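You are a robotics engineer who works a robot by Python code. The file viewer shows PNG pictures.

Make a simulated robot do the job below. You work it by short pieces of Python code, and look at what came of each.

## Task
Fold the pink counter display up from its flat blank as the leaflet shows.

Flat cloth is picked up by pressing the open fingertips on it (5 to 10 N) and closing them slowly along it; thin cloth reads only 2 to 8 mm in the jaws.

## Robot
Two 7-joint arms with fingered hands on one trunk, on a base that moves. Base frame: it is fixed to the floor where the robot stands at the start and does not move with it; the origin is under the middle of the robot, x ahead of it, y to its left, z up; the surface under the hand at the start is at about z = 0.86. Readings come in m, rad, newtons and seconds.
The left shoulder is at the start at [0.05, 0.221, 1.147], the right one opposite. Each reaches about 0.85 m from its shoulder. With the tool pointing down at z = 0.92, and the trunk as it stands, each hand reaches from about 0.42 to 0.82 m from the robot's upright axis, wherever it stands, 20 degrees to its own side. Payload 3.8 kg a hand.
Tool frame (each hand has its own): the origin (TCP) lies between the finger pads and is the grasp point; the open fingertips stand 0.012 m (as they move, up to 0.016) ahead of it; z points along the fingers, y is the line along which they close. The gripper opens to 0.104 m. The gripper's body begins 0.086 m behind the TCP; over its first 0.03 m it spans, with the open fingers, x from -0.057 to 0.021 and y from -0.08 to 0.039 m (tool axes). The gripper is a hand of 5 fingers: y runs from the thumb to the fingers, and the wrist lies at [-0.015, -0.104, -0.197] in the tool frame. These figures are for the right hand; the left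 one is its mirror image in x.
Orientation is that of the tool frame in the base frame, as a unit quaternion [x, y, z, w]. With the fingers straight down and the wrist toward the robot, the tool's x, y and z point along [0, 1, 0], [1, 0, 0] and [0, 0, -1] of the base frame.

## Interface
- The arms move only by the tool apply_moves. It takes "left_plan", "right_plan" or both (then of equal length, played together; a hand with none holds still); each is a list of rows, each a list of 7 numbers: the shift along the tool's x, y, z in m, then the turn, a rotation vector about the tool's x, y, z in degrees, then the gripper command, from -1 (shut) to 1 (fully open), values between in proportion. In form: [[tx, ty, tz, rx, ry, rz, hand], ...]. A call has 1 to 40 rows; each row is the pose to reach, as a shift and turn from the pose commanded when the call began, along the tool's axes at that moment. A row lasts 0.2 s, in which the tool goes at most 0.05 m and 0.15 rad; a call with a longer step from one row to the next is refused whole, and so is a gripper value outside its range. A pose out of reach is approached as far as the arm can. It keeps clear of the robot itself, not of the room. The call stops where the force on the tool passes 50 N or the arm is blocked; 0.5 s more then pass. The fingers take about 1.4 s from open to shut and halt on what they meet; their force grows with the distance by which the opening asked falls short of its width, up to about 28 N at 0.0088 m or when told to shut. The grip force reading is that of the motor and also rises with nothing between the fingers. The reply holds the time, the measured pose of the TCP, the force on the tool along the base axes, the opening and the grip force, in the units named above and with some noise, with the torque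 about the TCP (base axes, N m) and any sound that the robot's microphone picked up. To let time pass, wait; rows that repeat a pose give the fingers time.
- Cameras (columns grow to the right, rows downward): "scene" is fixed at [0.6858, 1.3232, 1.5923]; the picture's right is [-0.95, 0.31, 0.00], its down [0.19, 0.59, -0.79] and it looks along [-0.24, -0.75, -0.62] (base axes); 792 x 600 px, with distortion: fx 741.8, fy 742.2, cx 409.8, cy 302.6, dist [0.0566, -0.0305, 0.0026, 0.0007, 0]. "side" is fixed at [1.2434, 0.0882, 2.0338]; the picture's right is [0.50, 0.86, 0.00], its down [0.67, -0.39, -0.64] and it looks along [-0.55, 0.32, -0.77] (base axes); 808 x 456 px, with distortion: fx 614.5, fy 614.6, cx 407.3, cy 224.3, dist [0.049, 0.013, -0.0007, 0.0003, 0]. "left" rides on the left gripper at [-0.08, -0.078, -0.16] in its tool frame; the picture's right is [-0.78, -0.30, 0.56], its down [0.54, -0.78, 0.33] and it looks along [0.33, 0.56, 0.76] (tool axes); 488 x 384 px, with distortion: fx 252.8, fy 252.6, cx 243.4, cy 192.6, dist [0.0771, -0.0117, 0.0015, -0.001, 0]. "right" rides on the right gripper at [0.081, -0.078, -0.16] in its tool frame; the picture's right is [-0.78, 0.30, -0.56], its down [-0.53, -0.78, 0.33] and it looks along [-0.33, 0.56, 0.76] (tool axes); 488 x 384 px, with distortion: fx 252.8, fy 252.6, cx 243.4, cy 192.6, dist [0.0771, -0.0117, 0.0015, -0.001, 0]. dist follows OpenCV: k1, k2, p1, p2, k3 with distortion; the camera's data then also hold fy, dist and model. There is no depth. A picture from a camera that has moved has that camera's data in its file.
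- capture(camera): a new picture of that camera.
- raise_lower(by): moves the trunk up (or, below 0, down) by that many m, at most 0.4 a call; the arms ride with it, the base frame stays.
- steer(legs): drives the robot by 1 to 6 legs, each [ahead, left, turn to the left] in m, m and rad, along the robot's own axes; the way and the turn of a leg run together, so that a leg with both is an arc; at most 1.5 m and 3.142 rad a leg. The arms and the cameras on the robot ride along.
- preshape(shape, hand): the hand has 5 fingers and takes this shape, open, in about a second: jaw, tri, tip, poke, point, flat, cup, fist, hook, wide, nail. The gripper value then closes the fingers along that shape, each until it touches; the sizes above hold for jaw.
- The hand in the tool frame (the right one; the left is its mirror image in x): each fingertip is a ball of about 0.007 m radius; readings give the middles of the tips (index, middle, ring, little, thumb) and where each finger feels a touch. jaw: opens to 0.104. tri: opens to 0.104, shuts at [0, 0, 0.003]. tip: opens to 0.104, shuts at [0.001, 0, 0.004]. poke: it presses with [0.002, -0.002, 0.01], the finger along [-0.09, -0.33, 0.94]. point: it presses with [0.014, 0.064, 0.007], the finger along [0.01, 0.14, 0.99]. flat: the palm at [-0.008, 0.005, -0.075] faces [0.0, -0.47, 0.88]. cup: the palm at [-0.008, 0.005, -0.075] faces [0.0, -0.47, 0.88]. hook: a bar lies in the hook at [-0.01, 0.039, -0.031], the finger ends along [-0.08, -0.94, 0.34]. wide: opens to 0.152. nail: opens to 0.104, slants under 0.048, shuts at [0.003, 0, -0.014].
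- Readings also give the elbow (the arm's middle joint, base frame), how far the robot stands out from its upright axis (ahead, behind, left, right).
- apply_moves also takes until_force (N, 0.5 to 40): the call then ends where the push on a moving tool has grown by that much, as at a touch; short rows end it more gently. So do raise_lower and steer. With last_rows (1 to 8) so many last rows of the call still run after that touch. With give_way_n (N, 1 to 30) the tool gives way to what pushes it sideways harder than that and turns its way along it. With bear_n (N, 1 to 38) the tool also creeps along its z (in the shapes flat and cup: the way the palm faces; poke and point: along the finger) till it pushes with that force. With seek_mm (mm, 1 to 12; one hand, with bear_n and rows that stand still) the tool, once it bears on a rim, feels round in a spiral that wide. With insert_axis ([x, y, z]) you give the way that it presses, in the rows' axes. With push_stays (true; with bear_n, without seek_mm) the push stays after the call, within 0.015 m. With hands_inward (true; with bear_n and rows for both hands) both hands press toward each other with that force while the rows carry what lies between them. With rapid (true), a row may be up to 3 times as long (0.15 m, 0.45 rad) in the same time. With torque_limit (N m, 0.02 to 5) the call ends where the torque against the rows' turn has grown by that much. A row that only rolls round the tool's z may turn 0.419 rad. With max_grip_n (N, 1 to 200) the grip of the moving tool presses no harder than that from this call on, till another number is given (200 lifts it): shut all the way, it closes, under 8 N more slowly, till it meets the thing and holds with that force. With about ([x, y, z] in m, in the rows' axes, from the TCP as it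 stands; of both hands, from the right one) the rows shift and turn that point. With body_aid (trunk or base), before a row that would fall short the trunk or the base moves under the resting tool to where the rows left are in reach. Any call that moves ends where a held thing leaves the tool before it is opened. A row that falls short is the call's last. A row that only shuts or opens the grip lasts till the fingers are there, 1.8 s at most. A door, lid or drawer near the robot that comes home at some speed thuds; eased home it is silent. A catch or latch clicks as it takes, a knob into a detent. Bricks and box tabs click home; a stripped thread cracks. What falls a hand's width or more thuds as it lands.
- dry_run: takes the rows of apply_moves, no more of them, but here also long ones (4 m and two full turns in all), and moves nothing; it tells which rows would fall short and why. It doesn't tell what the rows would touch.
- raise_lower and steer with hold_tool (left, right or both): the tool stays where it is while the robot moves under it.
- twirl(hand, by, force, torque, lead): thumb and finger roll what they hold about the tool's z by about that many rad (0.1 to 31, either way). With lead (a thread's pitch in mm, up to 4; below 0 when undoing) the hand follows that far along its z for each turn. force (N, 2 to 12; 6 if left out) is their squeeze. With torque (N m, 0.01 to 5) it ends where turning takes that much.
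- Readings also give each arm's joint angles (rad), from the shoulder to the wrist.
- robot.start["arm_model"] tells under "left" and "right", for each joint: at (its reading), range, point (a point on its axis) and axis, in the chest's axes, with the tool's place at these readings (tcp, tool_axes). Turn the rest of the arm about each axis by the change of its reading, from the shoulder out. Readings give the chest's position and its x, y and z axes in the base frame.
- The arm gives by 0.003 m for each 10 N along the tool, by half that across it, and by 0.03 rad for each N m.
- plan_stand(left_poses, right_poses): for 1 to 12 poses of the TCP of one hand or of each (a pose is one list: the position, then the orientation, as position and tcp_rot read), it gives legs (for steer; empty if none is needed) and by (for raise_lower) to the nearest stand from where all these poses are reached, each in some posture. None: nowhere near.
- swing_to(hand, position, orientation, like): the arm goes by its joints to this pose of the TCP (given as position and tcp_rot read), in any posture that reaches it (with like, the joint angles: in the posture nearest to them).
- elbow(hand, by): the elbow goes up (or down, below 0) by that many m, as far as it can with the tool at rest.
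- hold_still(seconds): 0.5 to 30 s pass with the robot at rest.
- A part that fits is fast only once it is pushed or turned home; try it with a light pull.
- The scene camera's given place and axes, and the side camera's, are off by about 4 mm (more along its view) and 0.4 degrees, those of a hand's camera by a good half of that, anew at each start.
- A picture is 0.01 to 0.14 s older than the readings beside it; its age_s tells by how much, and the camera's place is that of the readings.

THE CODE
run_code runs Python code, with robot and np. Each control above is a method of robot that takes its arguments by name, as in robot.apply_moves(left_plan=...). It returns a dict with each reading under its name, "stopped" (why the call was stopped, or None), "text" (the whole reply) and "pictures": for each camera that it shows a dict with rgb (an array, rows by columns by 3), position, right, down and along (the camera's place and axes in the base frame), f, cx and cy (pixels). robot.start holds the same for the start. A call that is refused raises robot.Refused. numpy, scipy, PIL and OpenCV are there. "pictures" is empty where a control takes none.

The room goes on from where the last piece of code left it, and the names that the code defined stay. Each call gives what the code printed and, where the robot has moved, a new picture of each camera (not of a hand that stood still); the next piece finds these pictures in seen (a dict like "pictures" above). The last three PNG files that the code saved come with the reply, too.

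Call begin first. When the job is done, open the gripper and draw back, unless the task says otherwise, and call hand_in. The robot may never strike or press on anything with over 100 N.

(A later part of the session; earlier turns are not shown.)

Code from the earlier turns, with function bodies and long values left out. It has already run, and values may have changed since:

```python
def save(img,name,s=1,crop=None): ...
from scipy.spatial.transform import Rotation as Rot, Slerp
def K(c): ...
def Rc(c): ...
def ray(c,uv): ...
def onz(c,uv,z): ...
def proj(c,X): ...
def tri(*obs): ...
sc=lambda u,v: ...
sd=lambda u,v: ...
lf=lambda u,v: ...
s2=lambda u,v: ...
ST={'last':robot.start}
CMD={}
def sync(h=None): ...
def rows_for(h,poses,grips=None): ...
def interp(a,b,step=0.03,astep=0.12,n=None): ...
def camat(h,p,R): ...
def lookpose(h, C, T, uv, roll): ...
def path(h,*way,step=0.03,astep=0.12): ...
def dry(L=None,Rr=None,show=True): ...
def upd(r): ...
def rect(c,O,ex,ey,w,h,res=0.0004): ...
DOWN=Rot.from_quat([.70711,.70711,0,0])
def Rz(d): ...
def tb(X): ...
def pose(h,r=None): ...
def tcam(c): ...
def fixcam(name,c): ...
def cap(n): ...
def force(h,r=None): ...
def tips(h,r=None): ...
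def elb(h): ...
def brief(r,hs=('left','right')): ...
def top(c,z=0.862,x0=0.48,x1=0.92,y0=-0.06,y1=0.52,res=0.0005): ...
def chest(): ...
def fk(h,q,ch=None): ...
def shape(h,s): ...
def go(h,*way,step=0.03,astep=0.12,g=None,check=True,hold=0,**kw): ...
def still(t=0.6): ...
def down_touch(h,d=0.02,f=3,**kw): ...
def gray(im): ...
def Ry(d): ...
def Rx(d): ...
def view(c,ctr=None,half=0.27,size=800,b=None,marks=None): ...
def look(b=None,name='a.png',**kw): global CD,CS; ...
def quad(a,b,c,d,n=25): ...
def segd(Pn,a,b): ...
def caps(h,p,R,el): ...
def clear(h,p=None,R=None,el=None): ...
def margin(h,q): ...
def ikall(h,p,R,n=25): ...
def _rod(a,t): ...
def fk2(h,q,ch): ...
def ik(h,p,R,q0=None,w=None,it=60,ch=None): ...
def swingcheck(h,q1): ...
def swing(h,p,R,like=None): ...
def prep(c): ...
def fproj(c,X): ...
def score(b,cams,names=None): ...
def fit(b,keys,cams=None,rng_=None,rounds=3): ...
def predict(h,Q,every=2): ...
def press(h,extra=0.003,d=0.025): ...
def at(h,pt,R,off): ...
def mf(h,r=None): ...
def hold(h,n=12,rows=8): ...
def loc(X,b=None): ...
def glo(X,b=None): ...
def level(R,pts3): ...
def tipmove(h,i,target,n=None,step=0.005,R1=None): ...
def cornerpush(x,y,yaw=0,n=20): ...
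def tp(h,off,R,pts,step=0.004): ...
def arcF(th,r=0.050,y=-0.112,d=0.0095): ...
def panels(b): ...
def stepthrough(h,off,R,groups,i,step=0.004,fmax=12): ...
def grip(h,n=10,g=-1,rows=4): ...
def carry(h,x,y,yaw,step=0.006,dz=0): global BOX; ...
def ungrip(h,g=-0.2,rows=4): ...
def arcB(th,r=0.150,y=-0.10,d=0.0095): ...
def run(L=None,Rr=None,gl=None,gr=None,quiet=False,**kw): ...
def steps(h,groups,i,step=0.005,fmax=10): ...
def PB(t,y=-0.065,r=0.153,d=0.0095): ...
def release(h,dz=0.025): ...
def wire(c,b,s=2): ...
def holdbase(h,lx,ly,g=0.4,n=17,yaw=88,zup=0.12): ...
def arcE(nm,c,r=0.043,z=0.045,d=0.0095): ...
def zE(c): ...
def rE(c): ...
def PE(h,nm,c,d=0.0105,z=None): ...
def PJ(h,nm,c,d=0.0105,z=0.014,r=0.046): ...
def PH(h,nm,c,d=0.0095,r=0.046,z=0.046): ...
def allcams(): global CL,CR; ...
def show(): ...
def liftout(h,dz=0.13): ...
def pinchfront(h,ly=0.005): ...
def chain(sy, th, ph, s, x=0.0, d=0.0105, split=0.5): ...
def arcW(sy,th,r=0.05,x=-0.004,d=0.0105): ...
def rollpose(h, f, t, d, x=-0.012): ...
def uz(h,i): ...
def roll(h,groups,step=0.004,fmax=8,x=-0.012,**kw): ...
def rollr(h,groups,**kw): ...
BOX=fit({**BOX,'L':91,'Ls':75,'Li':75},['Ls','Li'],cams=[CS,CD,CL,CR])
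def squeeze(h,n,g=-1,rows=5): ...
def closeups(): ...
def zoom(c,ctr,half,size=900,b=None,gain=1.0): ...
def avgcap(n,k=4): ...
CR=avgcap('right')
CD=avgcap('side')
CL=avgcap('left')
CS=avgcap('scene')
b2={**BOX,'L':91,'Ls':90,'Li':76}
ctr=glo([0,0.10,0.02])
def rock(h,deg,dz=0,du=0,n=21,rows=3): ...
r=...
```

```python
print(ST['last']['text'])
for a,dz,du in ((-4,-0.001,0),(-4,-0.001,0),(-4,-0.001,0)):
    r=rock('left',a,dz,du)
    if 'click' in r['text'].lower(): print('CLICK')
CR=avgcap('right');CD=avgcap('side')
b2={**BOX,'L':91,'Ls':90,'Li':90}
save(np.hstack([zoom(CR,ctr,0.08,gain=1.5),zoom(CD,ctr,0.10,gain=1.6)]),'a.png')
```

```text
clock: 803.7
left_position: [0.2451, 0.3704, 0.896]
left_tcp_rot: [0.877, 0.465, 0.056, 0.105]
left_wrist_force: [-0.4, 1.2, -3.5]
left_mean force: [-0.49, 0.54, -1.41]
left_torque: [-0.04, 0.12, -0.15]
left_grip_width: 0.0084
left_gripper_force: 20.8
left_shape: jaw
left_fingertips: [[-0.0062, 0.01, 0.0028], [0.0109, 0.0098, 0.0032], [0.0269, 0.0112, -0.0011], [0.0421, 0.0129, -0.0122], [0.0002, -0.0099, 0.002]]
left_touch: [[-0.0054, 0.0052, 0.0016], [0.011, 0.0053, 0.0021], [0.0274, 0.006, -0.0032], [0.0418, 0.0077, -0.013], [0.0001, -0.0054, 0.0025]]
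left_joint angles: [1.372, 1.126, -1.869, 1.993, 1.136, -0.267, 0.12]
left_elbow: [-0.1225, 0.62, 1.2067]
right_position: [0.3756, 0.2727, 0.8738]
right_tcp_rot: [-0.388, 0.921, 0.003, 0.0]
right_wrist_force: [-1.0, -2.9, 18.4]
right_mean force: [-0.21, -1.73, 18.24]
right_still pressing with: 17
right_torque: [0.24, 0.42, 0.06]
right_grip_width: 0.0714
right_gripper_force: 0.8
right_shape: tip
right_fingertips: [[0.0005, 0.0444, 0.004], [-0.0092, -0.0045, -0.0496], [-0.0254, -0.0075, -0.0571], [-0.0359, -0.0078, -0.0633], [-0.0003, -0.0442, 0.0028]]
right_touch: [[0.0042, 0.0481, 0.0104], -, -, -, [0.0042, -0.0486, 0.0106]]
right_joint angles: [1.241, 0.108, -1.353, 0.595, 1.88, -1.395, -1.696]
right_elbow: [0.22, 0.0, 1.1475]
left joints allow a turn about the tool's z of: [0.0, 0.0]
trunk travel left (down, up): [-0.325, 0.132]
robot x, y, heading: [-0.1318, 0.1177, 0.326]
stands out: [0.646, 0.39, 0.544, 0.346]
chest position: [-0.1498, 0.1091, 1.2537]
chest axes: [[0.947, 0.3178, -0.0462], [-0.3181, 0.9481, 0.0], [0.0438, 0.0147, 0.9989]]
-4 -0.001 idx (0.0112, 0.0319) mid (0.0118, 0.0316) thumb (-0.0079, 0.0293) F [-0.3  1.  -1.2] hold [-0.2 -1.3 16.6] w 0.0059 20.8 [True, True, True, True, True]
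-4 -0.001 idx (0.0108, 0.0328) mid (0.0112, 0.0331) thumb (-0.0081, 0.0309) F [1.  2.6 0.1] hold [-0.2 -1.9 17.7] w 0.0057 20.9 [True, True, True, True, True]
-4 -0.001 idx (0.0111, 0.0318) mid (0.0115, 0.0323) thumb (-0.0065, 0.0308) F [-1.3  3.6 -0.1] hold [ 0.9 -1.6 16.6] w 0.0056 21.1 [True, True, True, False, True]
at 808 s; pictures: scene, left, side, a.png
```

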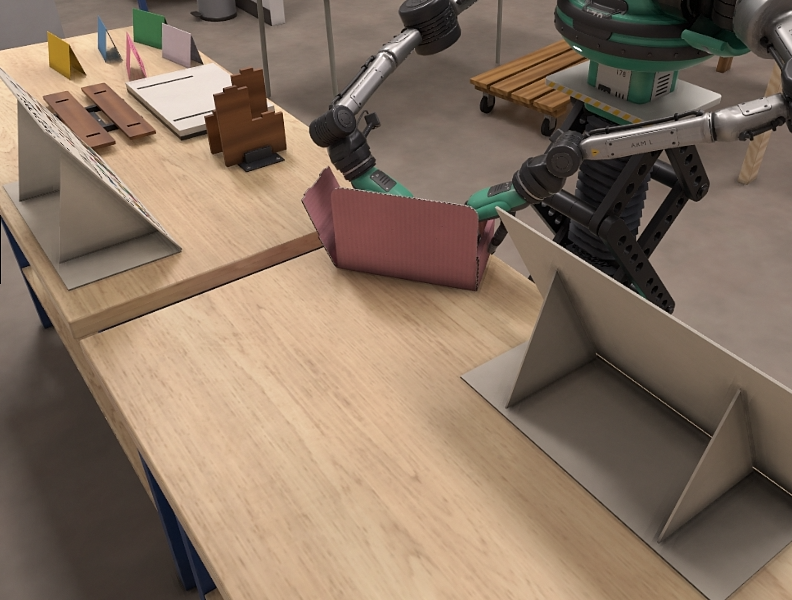

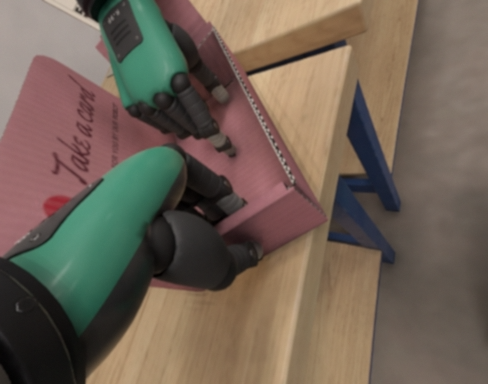

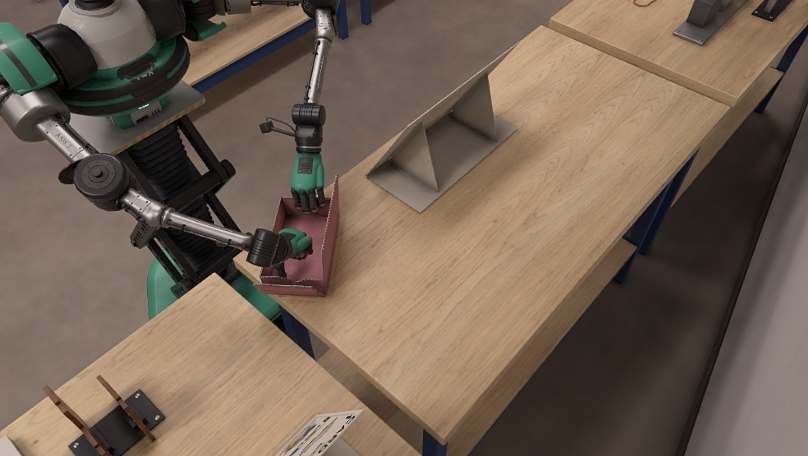

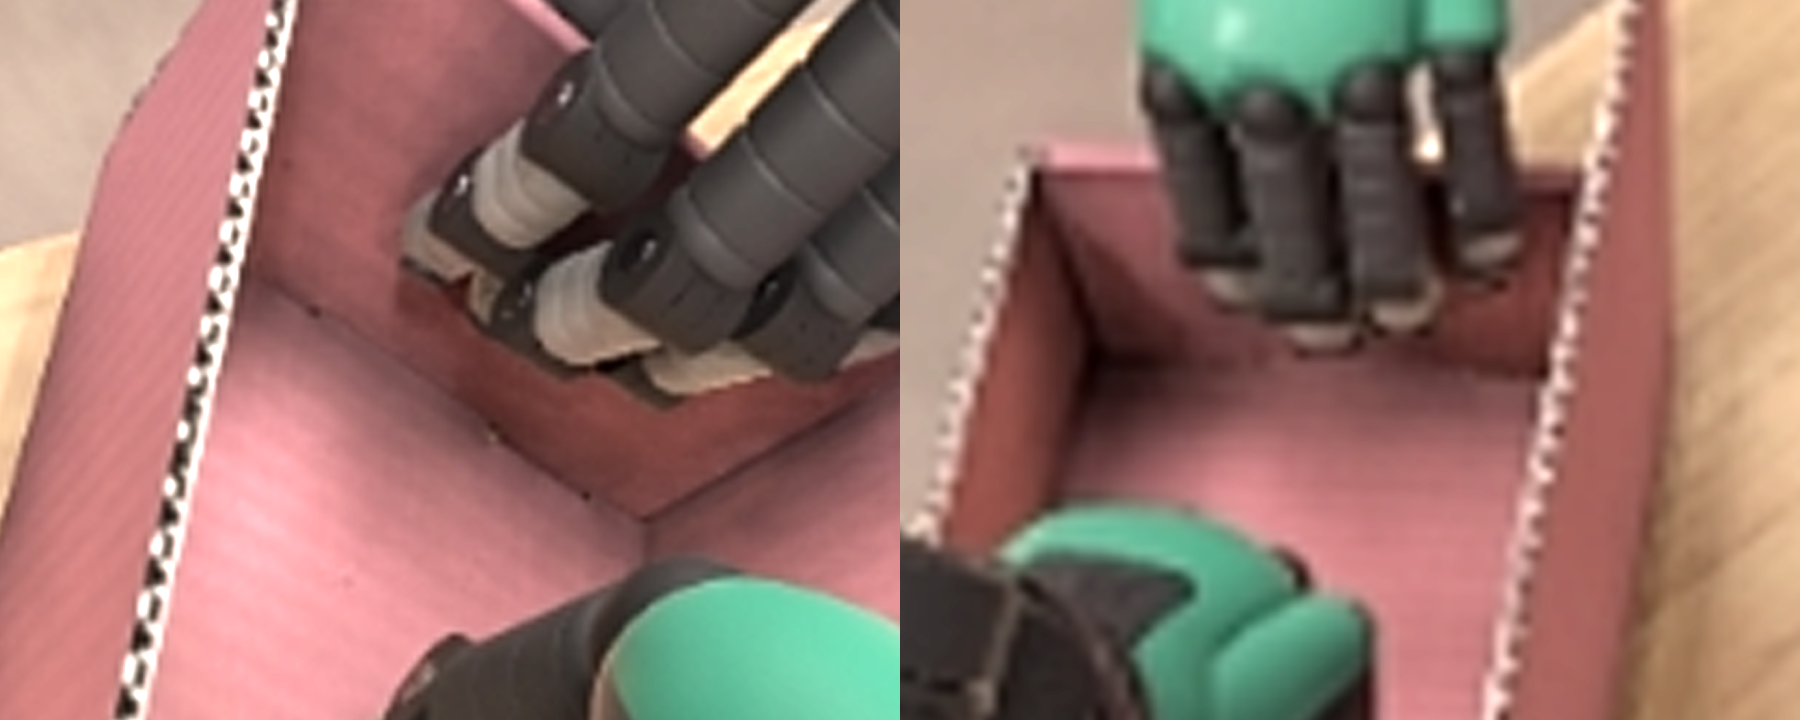

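```python
r=rock('left',-2,-0.002,-0.001)
r=squeeze('left',8,g=-1,rows=3)
r=squeeze('left',8,g=-0.7,rows=4)
r=squeeze('left',8,g=-0.3,rows=4)
still(1.0)
CR=avgcap('right');CD=avgcap('side')
save(np.hstack([zoom(CR,ctr,0.08,gain=1.5),zoom(CD,ctr,0.10,gain=1.6)]),'a.png')
```

```text
! heard: click, click
-2 -0.002 idx (0.0115, 0.0306) mid (0.0119, 0.0311) thumb (-0.0061, 0.0302) F [-1.5  2.8  2.6] hold [ 0.7 -1.1 16.3] w 0.0056 20.6 [True, True, True, False, True]
8 idx (0.0131, 0.0292) mid (0.012, 0.0306) thumb (-0.0075, 0.0302) F [-0.8  2.   2.6] hold [ 0.8 -1.2 16.4] w 0.008 8.2 [True, True, False, False, True]
  ! heard: click, click, click, click
8 idx (0.0154, 0.0246) mid (0.0152, 0.0248) thumb (-0.0134, 0.0254) F [-0.1  0.1  0.7] hold [ 0.4 -0.9 16.7] w 0.0155 0.2 []
8 idx (0.0261, 0.0247) mid (0.0264, 0.025) thumb (-0.025, 0.0255) F [ 0.3 -0.1  0.1] hold [ 0.5 -1.3 16.8] w 0.0357 0.0 []
at 815 s; pictures: scene, left, side, a.png
```

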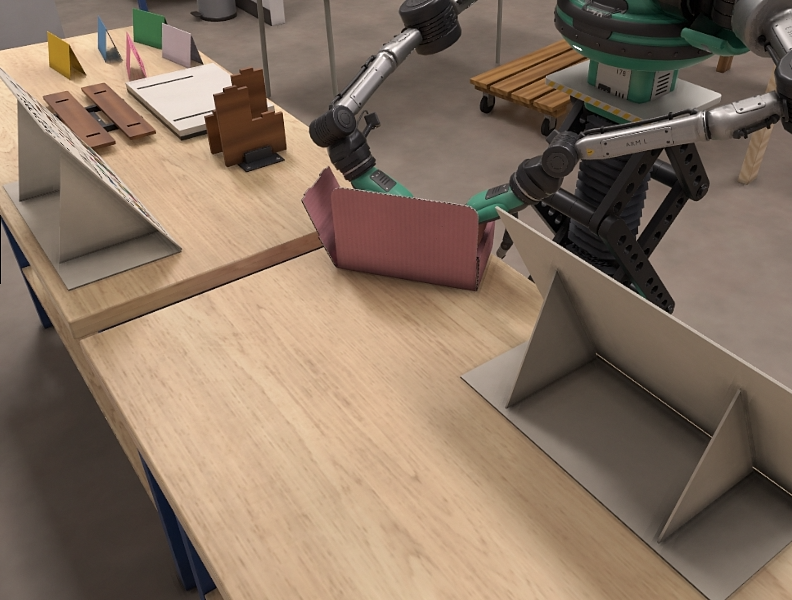

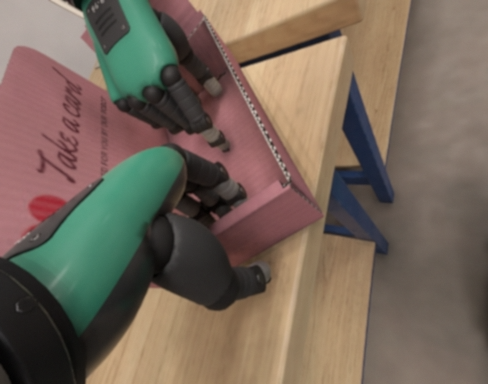

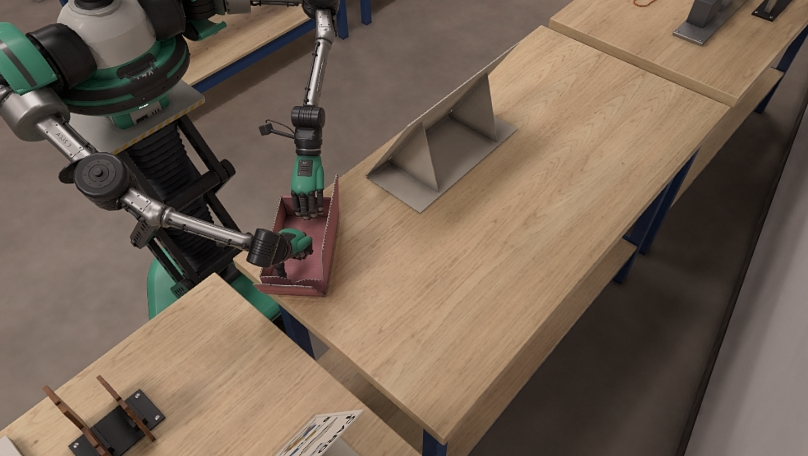

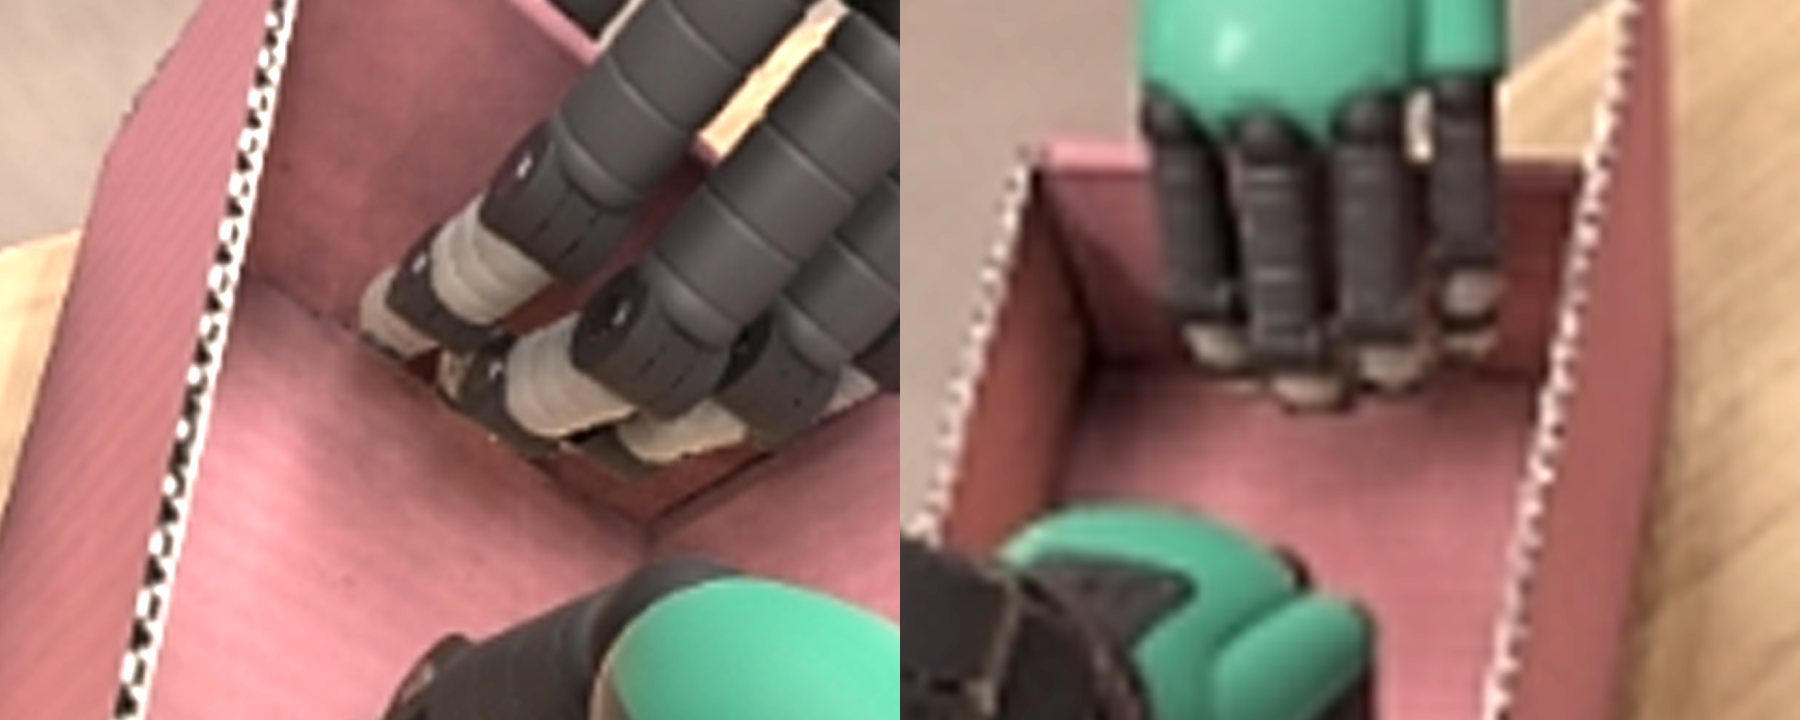

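```python
sync('left');r=go('left',(CMD['left'][0]+[0,0,0.065],CMD['left'][1]),step=0.01,hold=3,quiet=True)
still(2.0);print([l for l in ST['last']['text'].split('\n') if 'heard' in l])
CR=avgcap('right',6);CD=avgcap('side',6);CL=avgcap('left',6)
save(np.hstack([zoom(CR,ctr,0.08,gain=1.5),zoom(CD,ctr,0.10,gain=1.6)]),'a.png')
save(np.hstack([zoom(CR,glo([0,0.113,0.0]),0.04,gain=1.7),zoom(CL,glo([-0.03,0.115,0.04]),0.08,gain=1.5)]),'b.png')
```

```text
[]
at 819 s; pictures: scene, left, side, a.png, b.png
```

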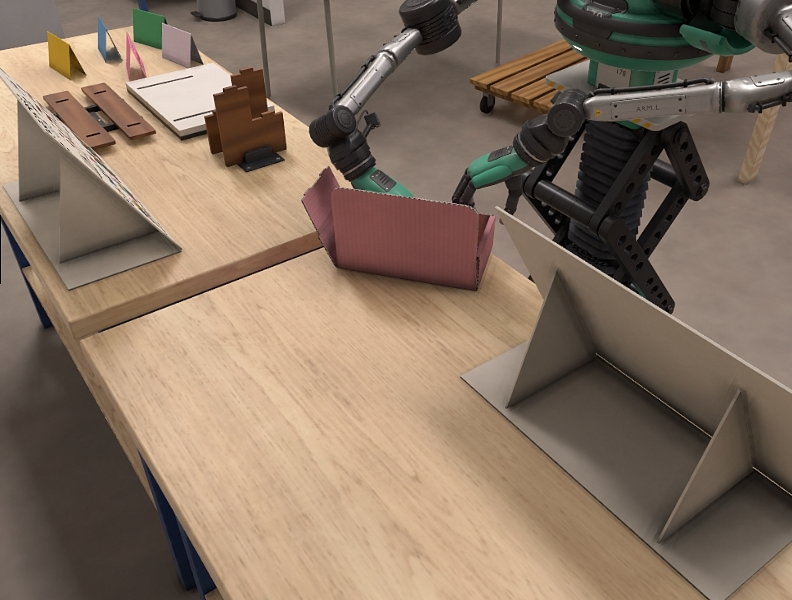

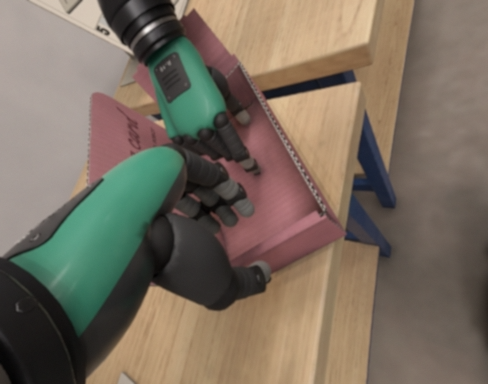

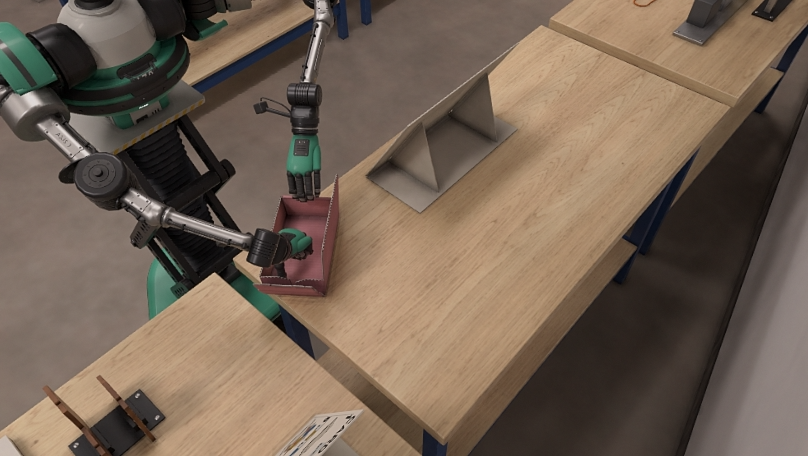

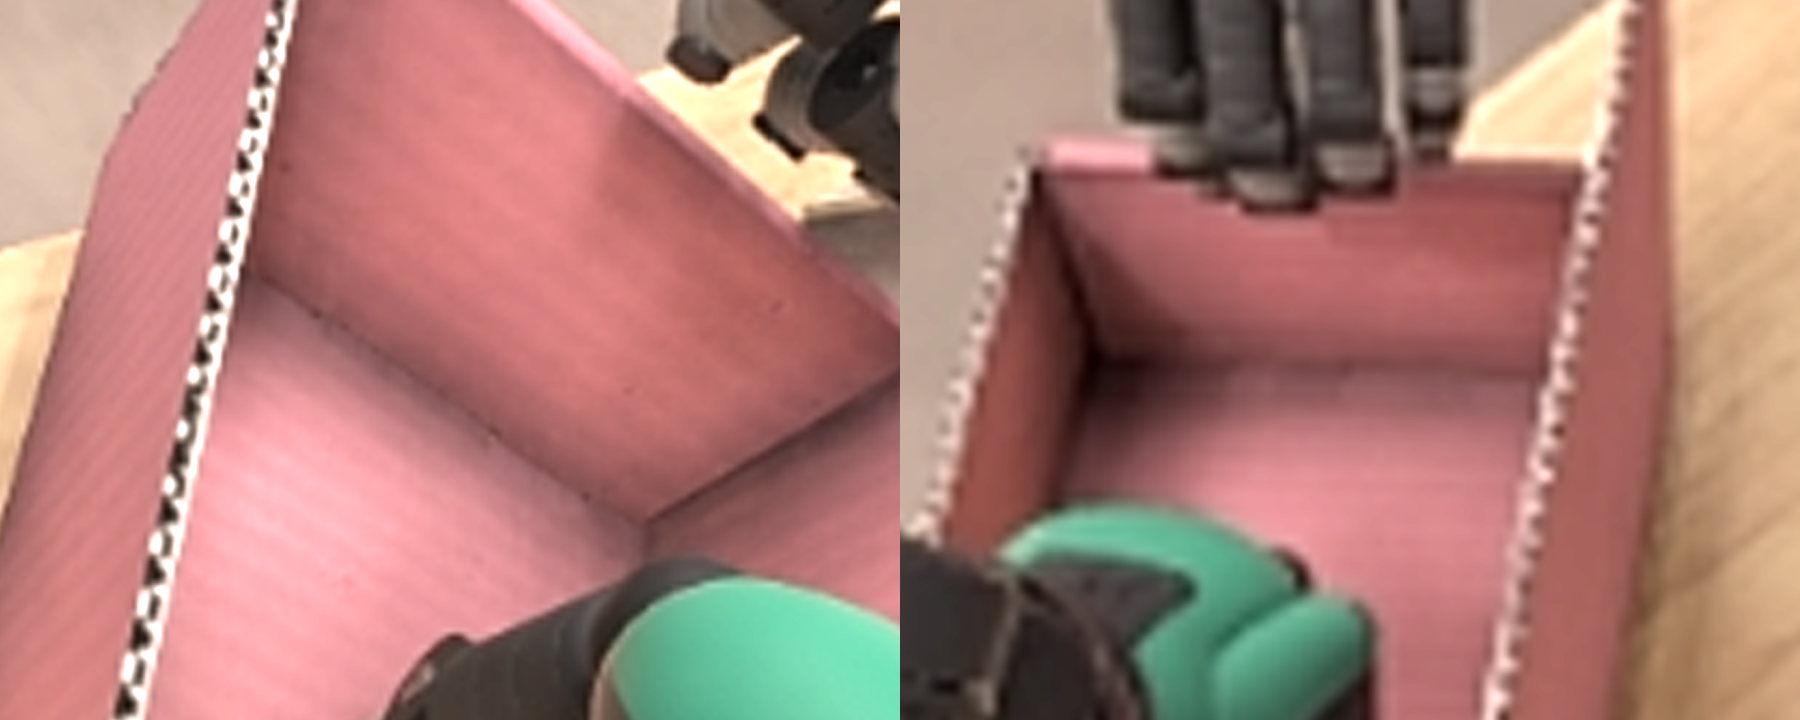

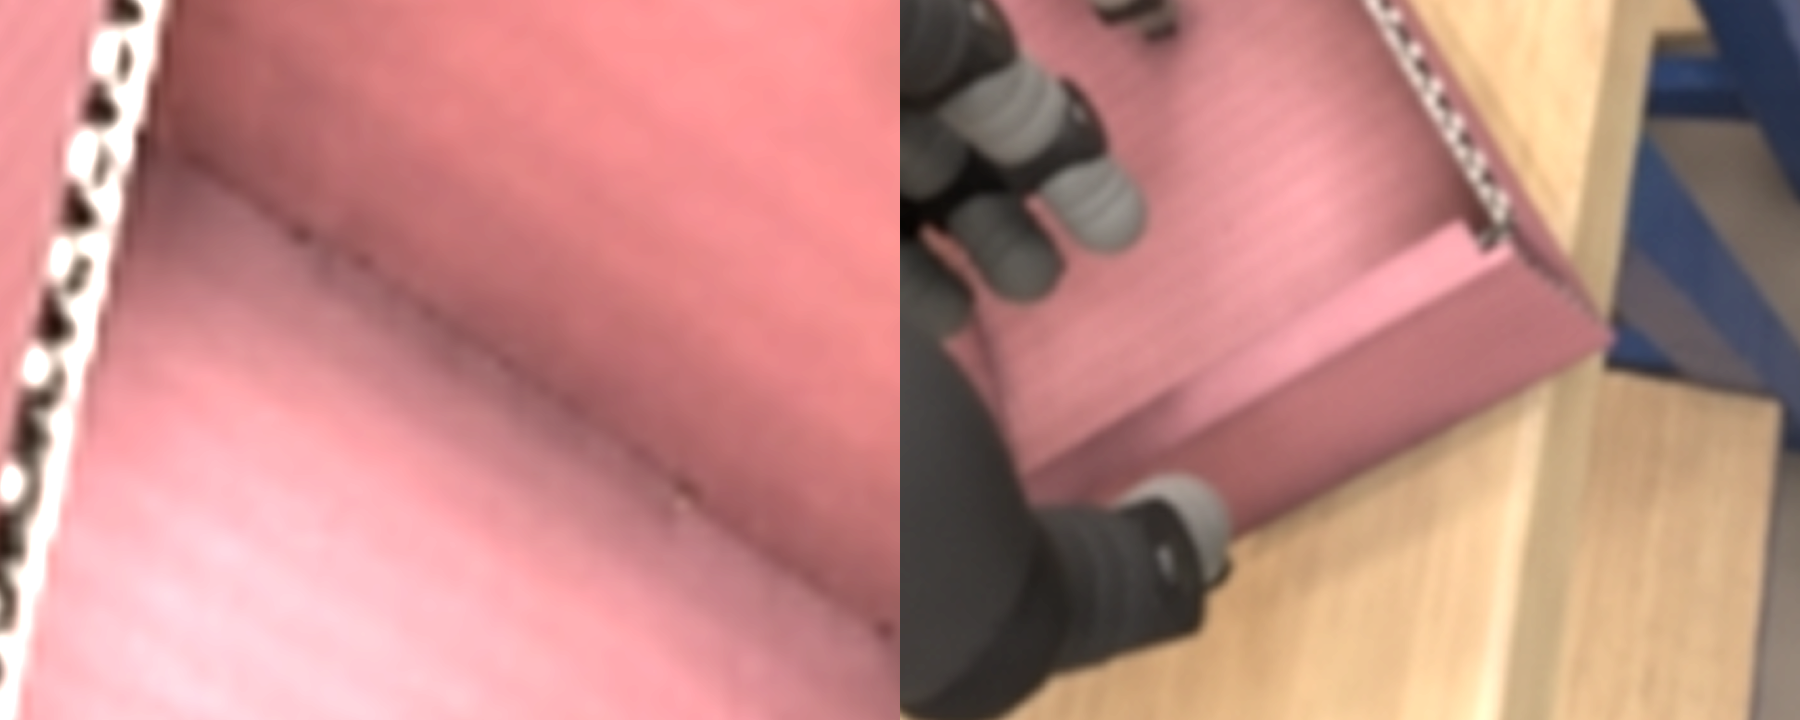

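```python
def presstop(h,n=8,u=0.0058,x=-0.012):
    P,g=rollpose(h,(u,0.084),0,0.05,x=x)
    go(h,(P[0]+[0,0,0.006],P[1]),g=g,step=0.01,hold=3,quiet=True)
    print('above',uz(h,0),uz(h,1),uz(h,2))
    r=down_touch(h,0.022,1.5,quiet=True);print('touch',uz(h,0),uz(h,1),uz(h,2),[t is not None for t in (r.get(h+'_touch') or [])])
    for i in range(8):
        r=go(h,(CMD[h][0]+[0,0,-0.001],CMD[h][1]),hold=3,quiet=True,check=False)
        print(uz(h,0),uz(h,1),mf(h),[t is not None for t in (r.get(h+'_touch') or [])])
        if mf(h)[2]>n: break
presstop('left')
r=go('left',(CMD['left'][0]+[0,0,0.02],CMD['left'][1]),step=0.002,hold=3,quiet=True)
CR=avgcap('right',6)
save(np.hstack([zoom(CR,ctr,0.08,gain=1.5),zoom(CR,glo([0,0.113,0.0]),0.04,gain=1.7)]),'a.png')
```

```text
above (0.0051, 0.0899) (0.0053, 0.0902) (0.0063, 0.0941)
touch (0.0055, 0.0732) (0.0058, 0.0735) (0.0067, 0.0774) [False, True, False, False, False]
(0.0066, 0.0728) (0.0061, 0.0726) [1.  0.3 2.2] [False, True, False, False, False]
(0.0065, 0.0724) (0.0069, 0.073) [-0.6  0.1  4.6] [False, True, False, False, False]
(0.0062, 0.0711) (0.0066, 0.0717) [0.  1.  6.2] [False, True, False, False, False]
(0.0063, 0.071) (0.0067, 0.0716) [-1.2  0.3  7.4] [False, True, False, False, False]
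(0.0058, 0.0707) (0.0066, 0.0717) [-0.7  0.3  9.8] [False, True, False, False, False]
at 831 s; pictures: scene, left, side, a.png
```

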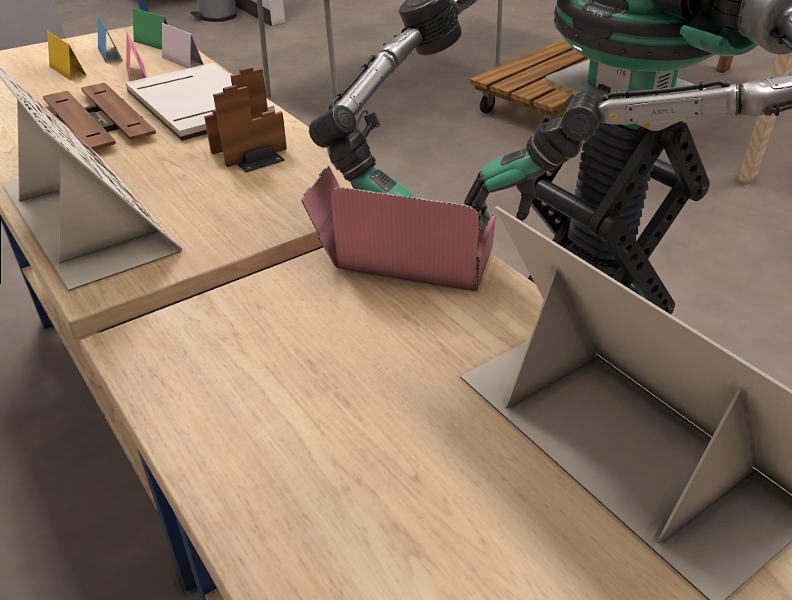

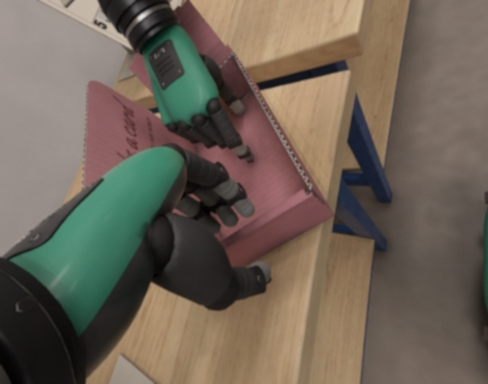

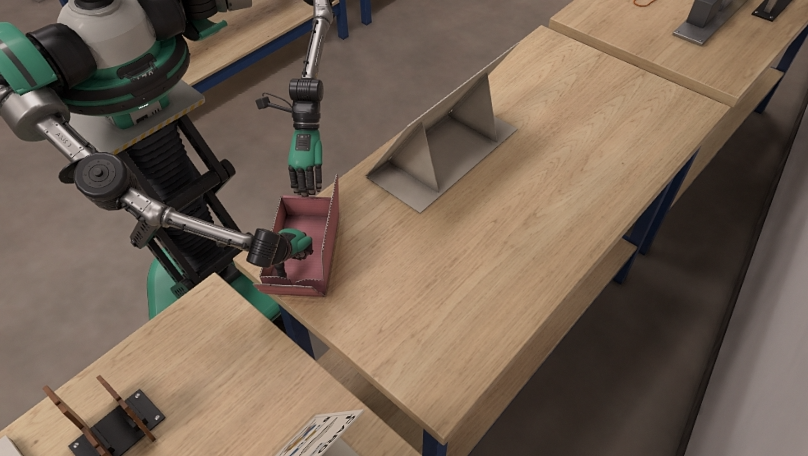

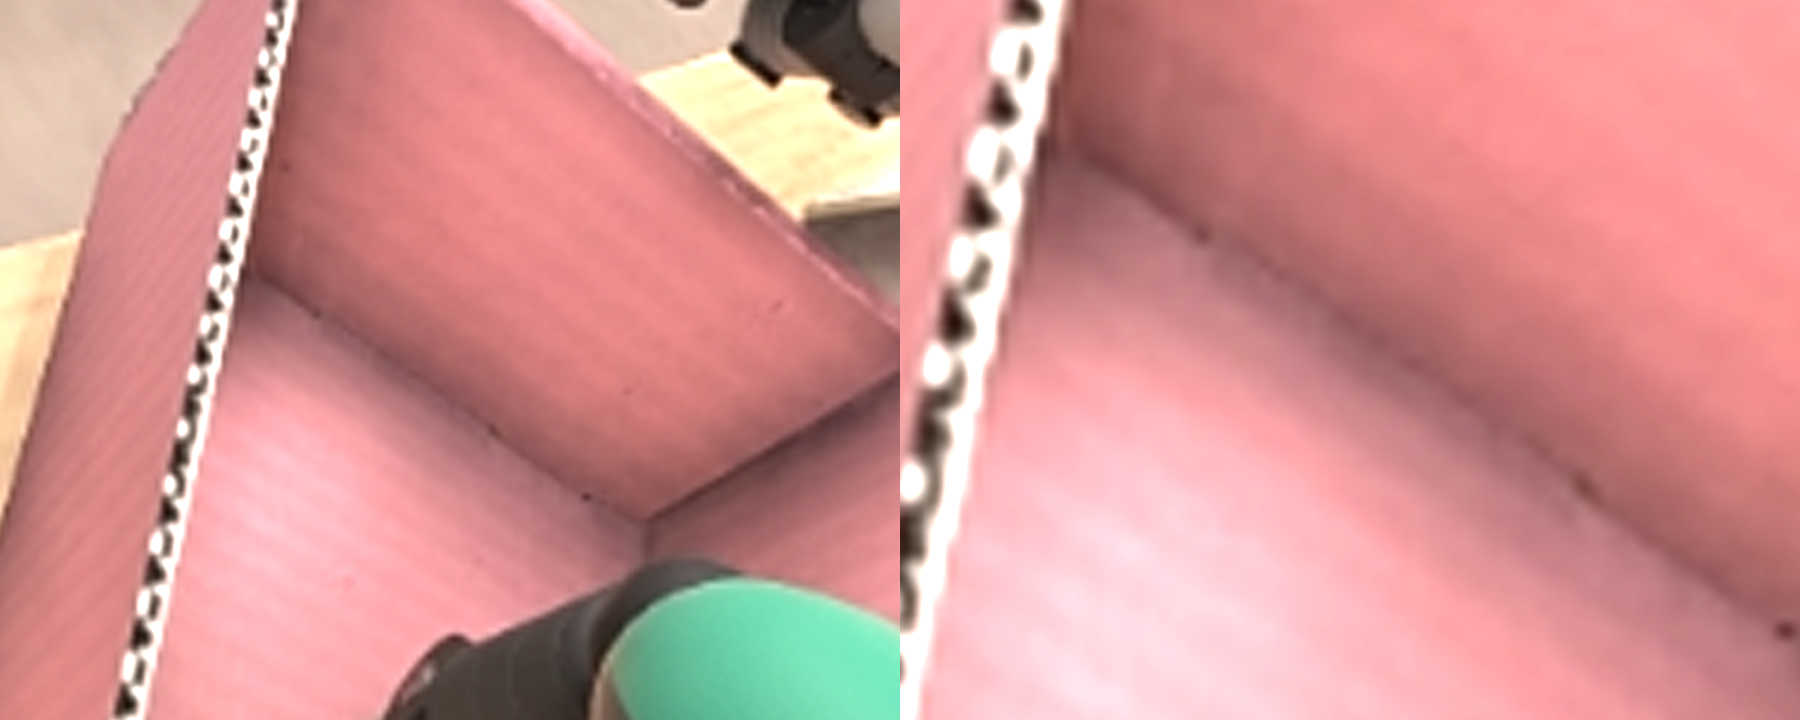

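```python
go('left',(CMD['left'][0]+[-0.02,0.03,0.04],CMD['left'][1]),([0.22,0.50,1.03],Rz(-50)*DOWN),quiet=True)
liftout('right',0.14)
go('right',(glo([-0.075,0.0,0.19]),Rz(BOX['yaw']+4)*DOWN),quiet=True)
shape('right','jaw')
allcams();BOX=fit({**BOX,'L':90,'Ls':90,'Li':90,'FL':90,'BL':90},['x','y','yaw','R','F','B'],cams=[CS,CD,CL,CR],rng_={'R':5,'F':4,'B':4,'yaw':1,'x':0.002,'y':0.002});show()
```

```text
{'x': 0.4299, 'y': 0.1871, 'yaw': 37.8, 'R': 66.3, 'F': 89.2, 'B': 86.4}
at 844 s; pictures: scene, right, left, side, a.png, b.png
```

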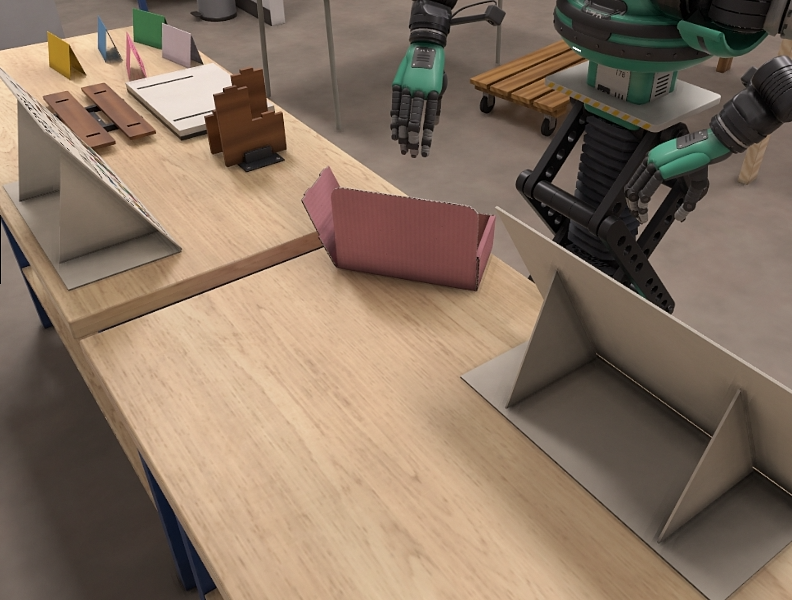

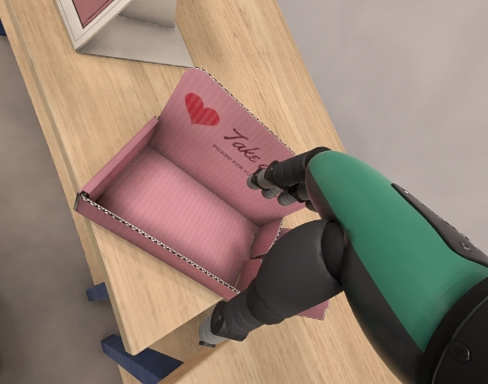

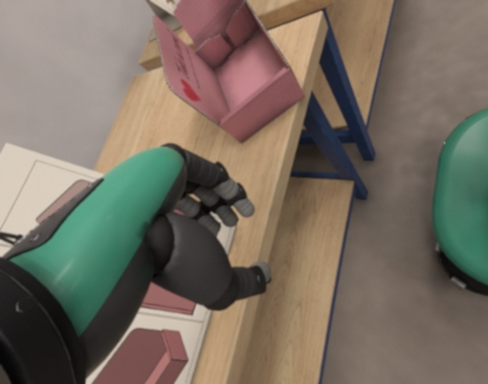

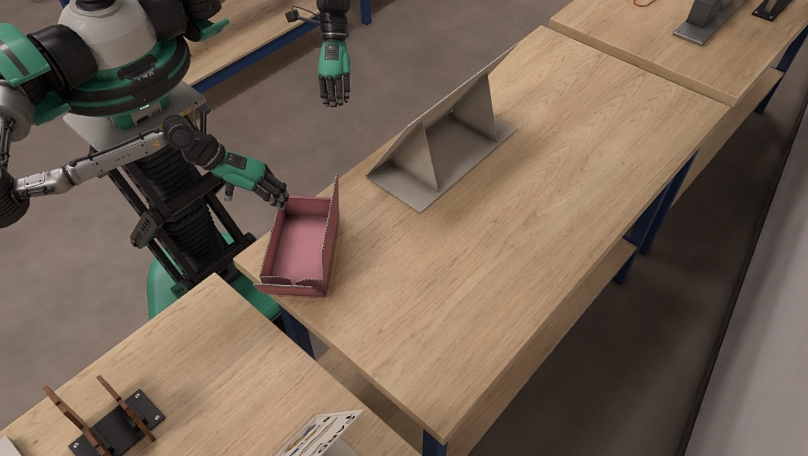

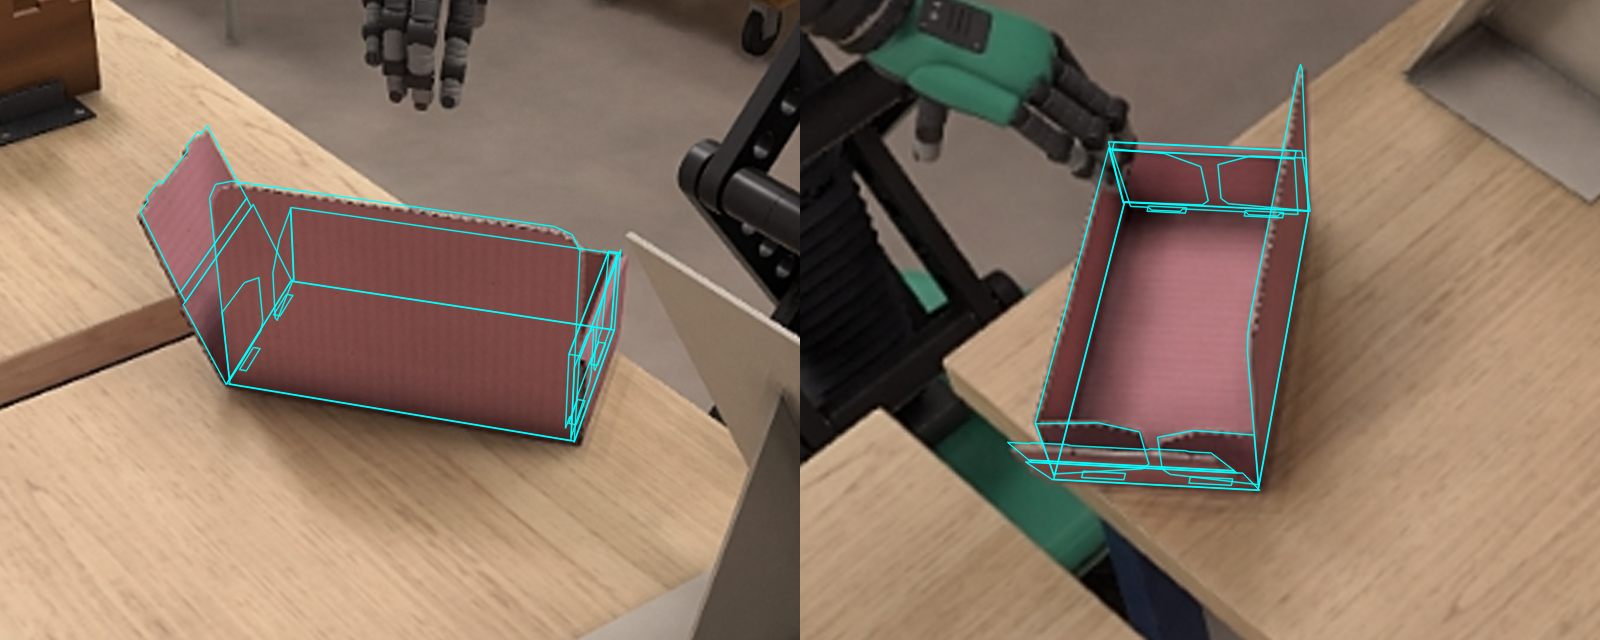

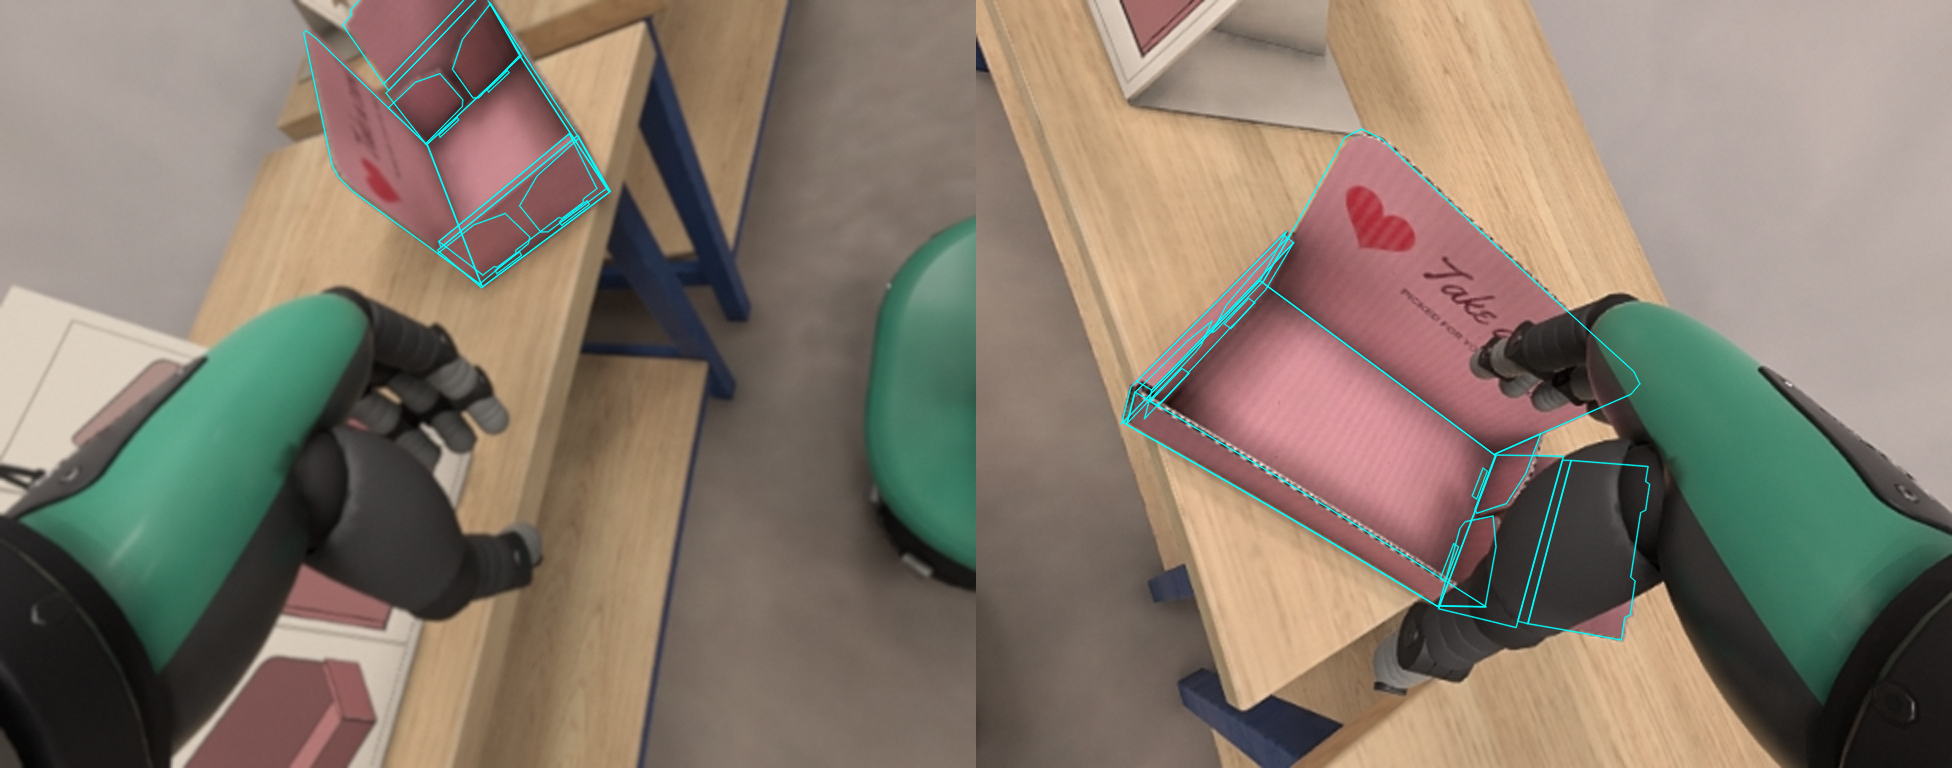

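```python
r=pinchfront('right')
carry('right',0.455,0.21,10)
carry('right',0.465,0.215,-32)
ungrip('right')
go('right',(CMD['right'][0]+[0,0,0.075],CMD['right'][1]),step=0.015,hold=1,quiet=True)
go('right',([0.36,0.10,1.05],Rz(10)*DOWN),([0.31,-0.06,1.05],Rz(55)*DOWN),quiet=True)
allcams();BOX=fit({**BOX,'yaw':-29},['yaw','x','y','yaw','R','F','B'],cams=[CS,CD,CL,CR],rng_={'R':6,'F':4,'B':4,'yaw':4});show()
```

```text
t=852.7 stop=None
 right p=[0.3712 0.1465 0.9027] F=[-1.3 -0.4  0. ] w=0.0 elbow=[ 0.17 -0.23  1.16]
  | left_mean force: [0.1, -0.02, -0.1]
  | right_mean force: [0.04, 0.22, 0.2]
  | right_touch: [[0.0065, 0.0009, 0.0047], [-0.0106, -0.0005, 0.0045], [-0.0267, -0.0034, 0.0012], -, [0.0002, -0.0028, 0.003]]
10.2
t=856.6 stop=None
 right p=[0.3864 0.2018 0.9016] F=[ 0.7 -0.9  1.8] w=0.0 elbow=[ 0.19 -0.15  1.14]
  | left_mean force: [-0.07, -0.42, -0.31]
  | right_mean force: [0.13, 0.3, 0.8]
  | right_touch: [[0.0059, 0.0004, 0.0046], [-0.0108, -0.0015, 0.0042], [-0.0263, -0.0031, 0.0012], -, [-0.0005, -0.0034, 0.0029]]
t=862.1 stop=None
 right p=[0.4087 0.2545 0.9019] F=[-0.3 -0.4 -1.2] w=0.0 elbow=[ 0.2  -0.02  1.13]
  | left_mean force: [0.27, 0.58, -0.49]
  | right_mean force: [0.2, 0.29, -0.19]
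  | right_touch: [[0.0059, 0.0004, 0.0039], [-0.0094, -0.0009, 0.0039], [-0.0259, -0.0025, 0.0003], -, [-0.0001, -0.002, 0.0029]]
{'yaw': -34.8, 'x': 0.4592, 'y': 0.2131, 'R': 63.4, 'F': 89.4, 'B': 86.7}
at 869 s; pictures: scene, right, side, a.png, b.png
```

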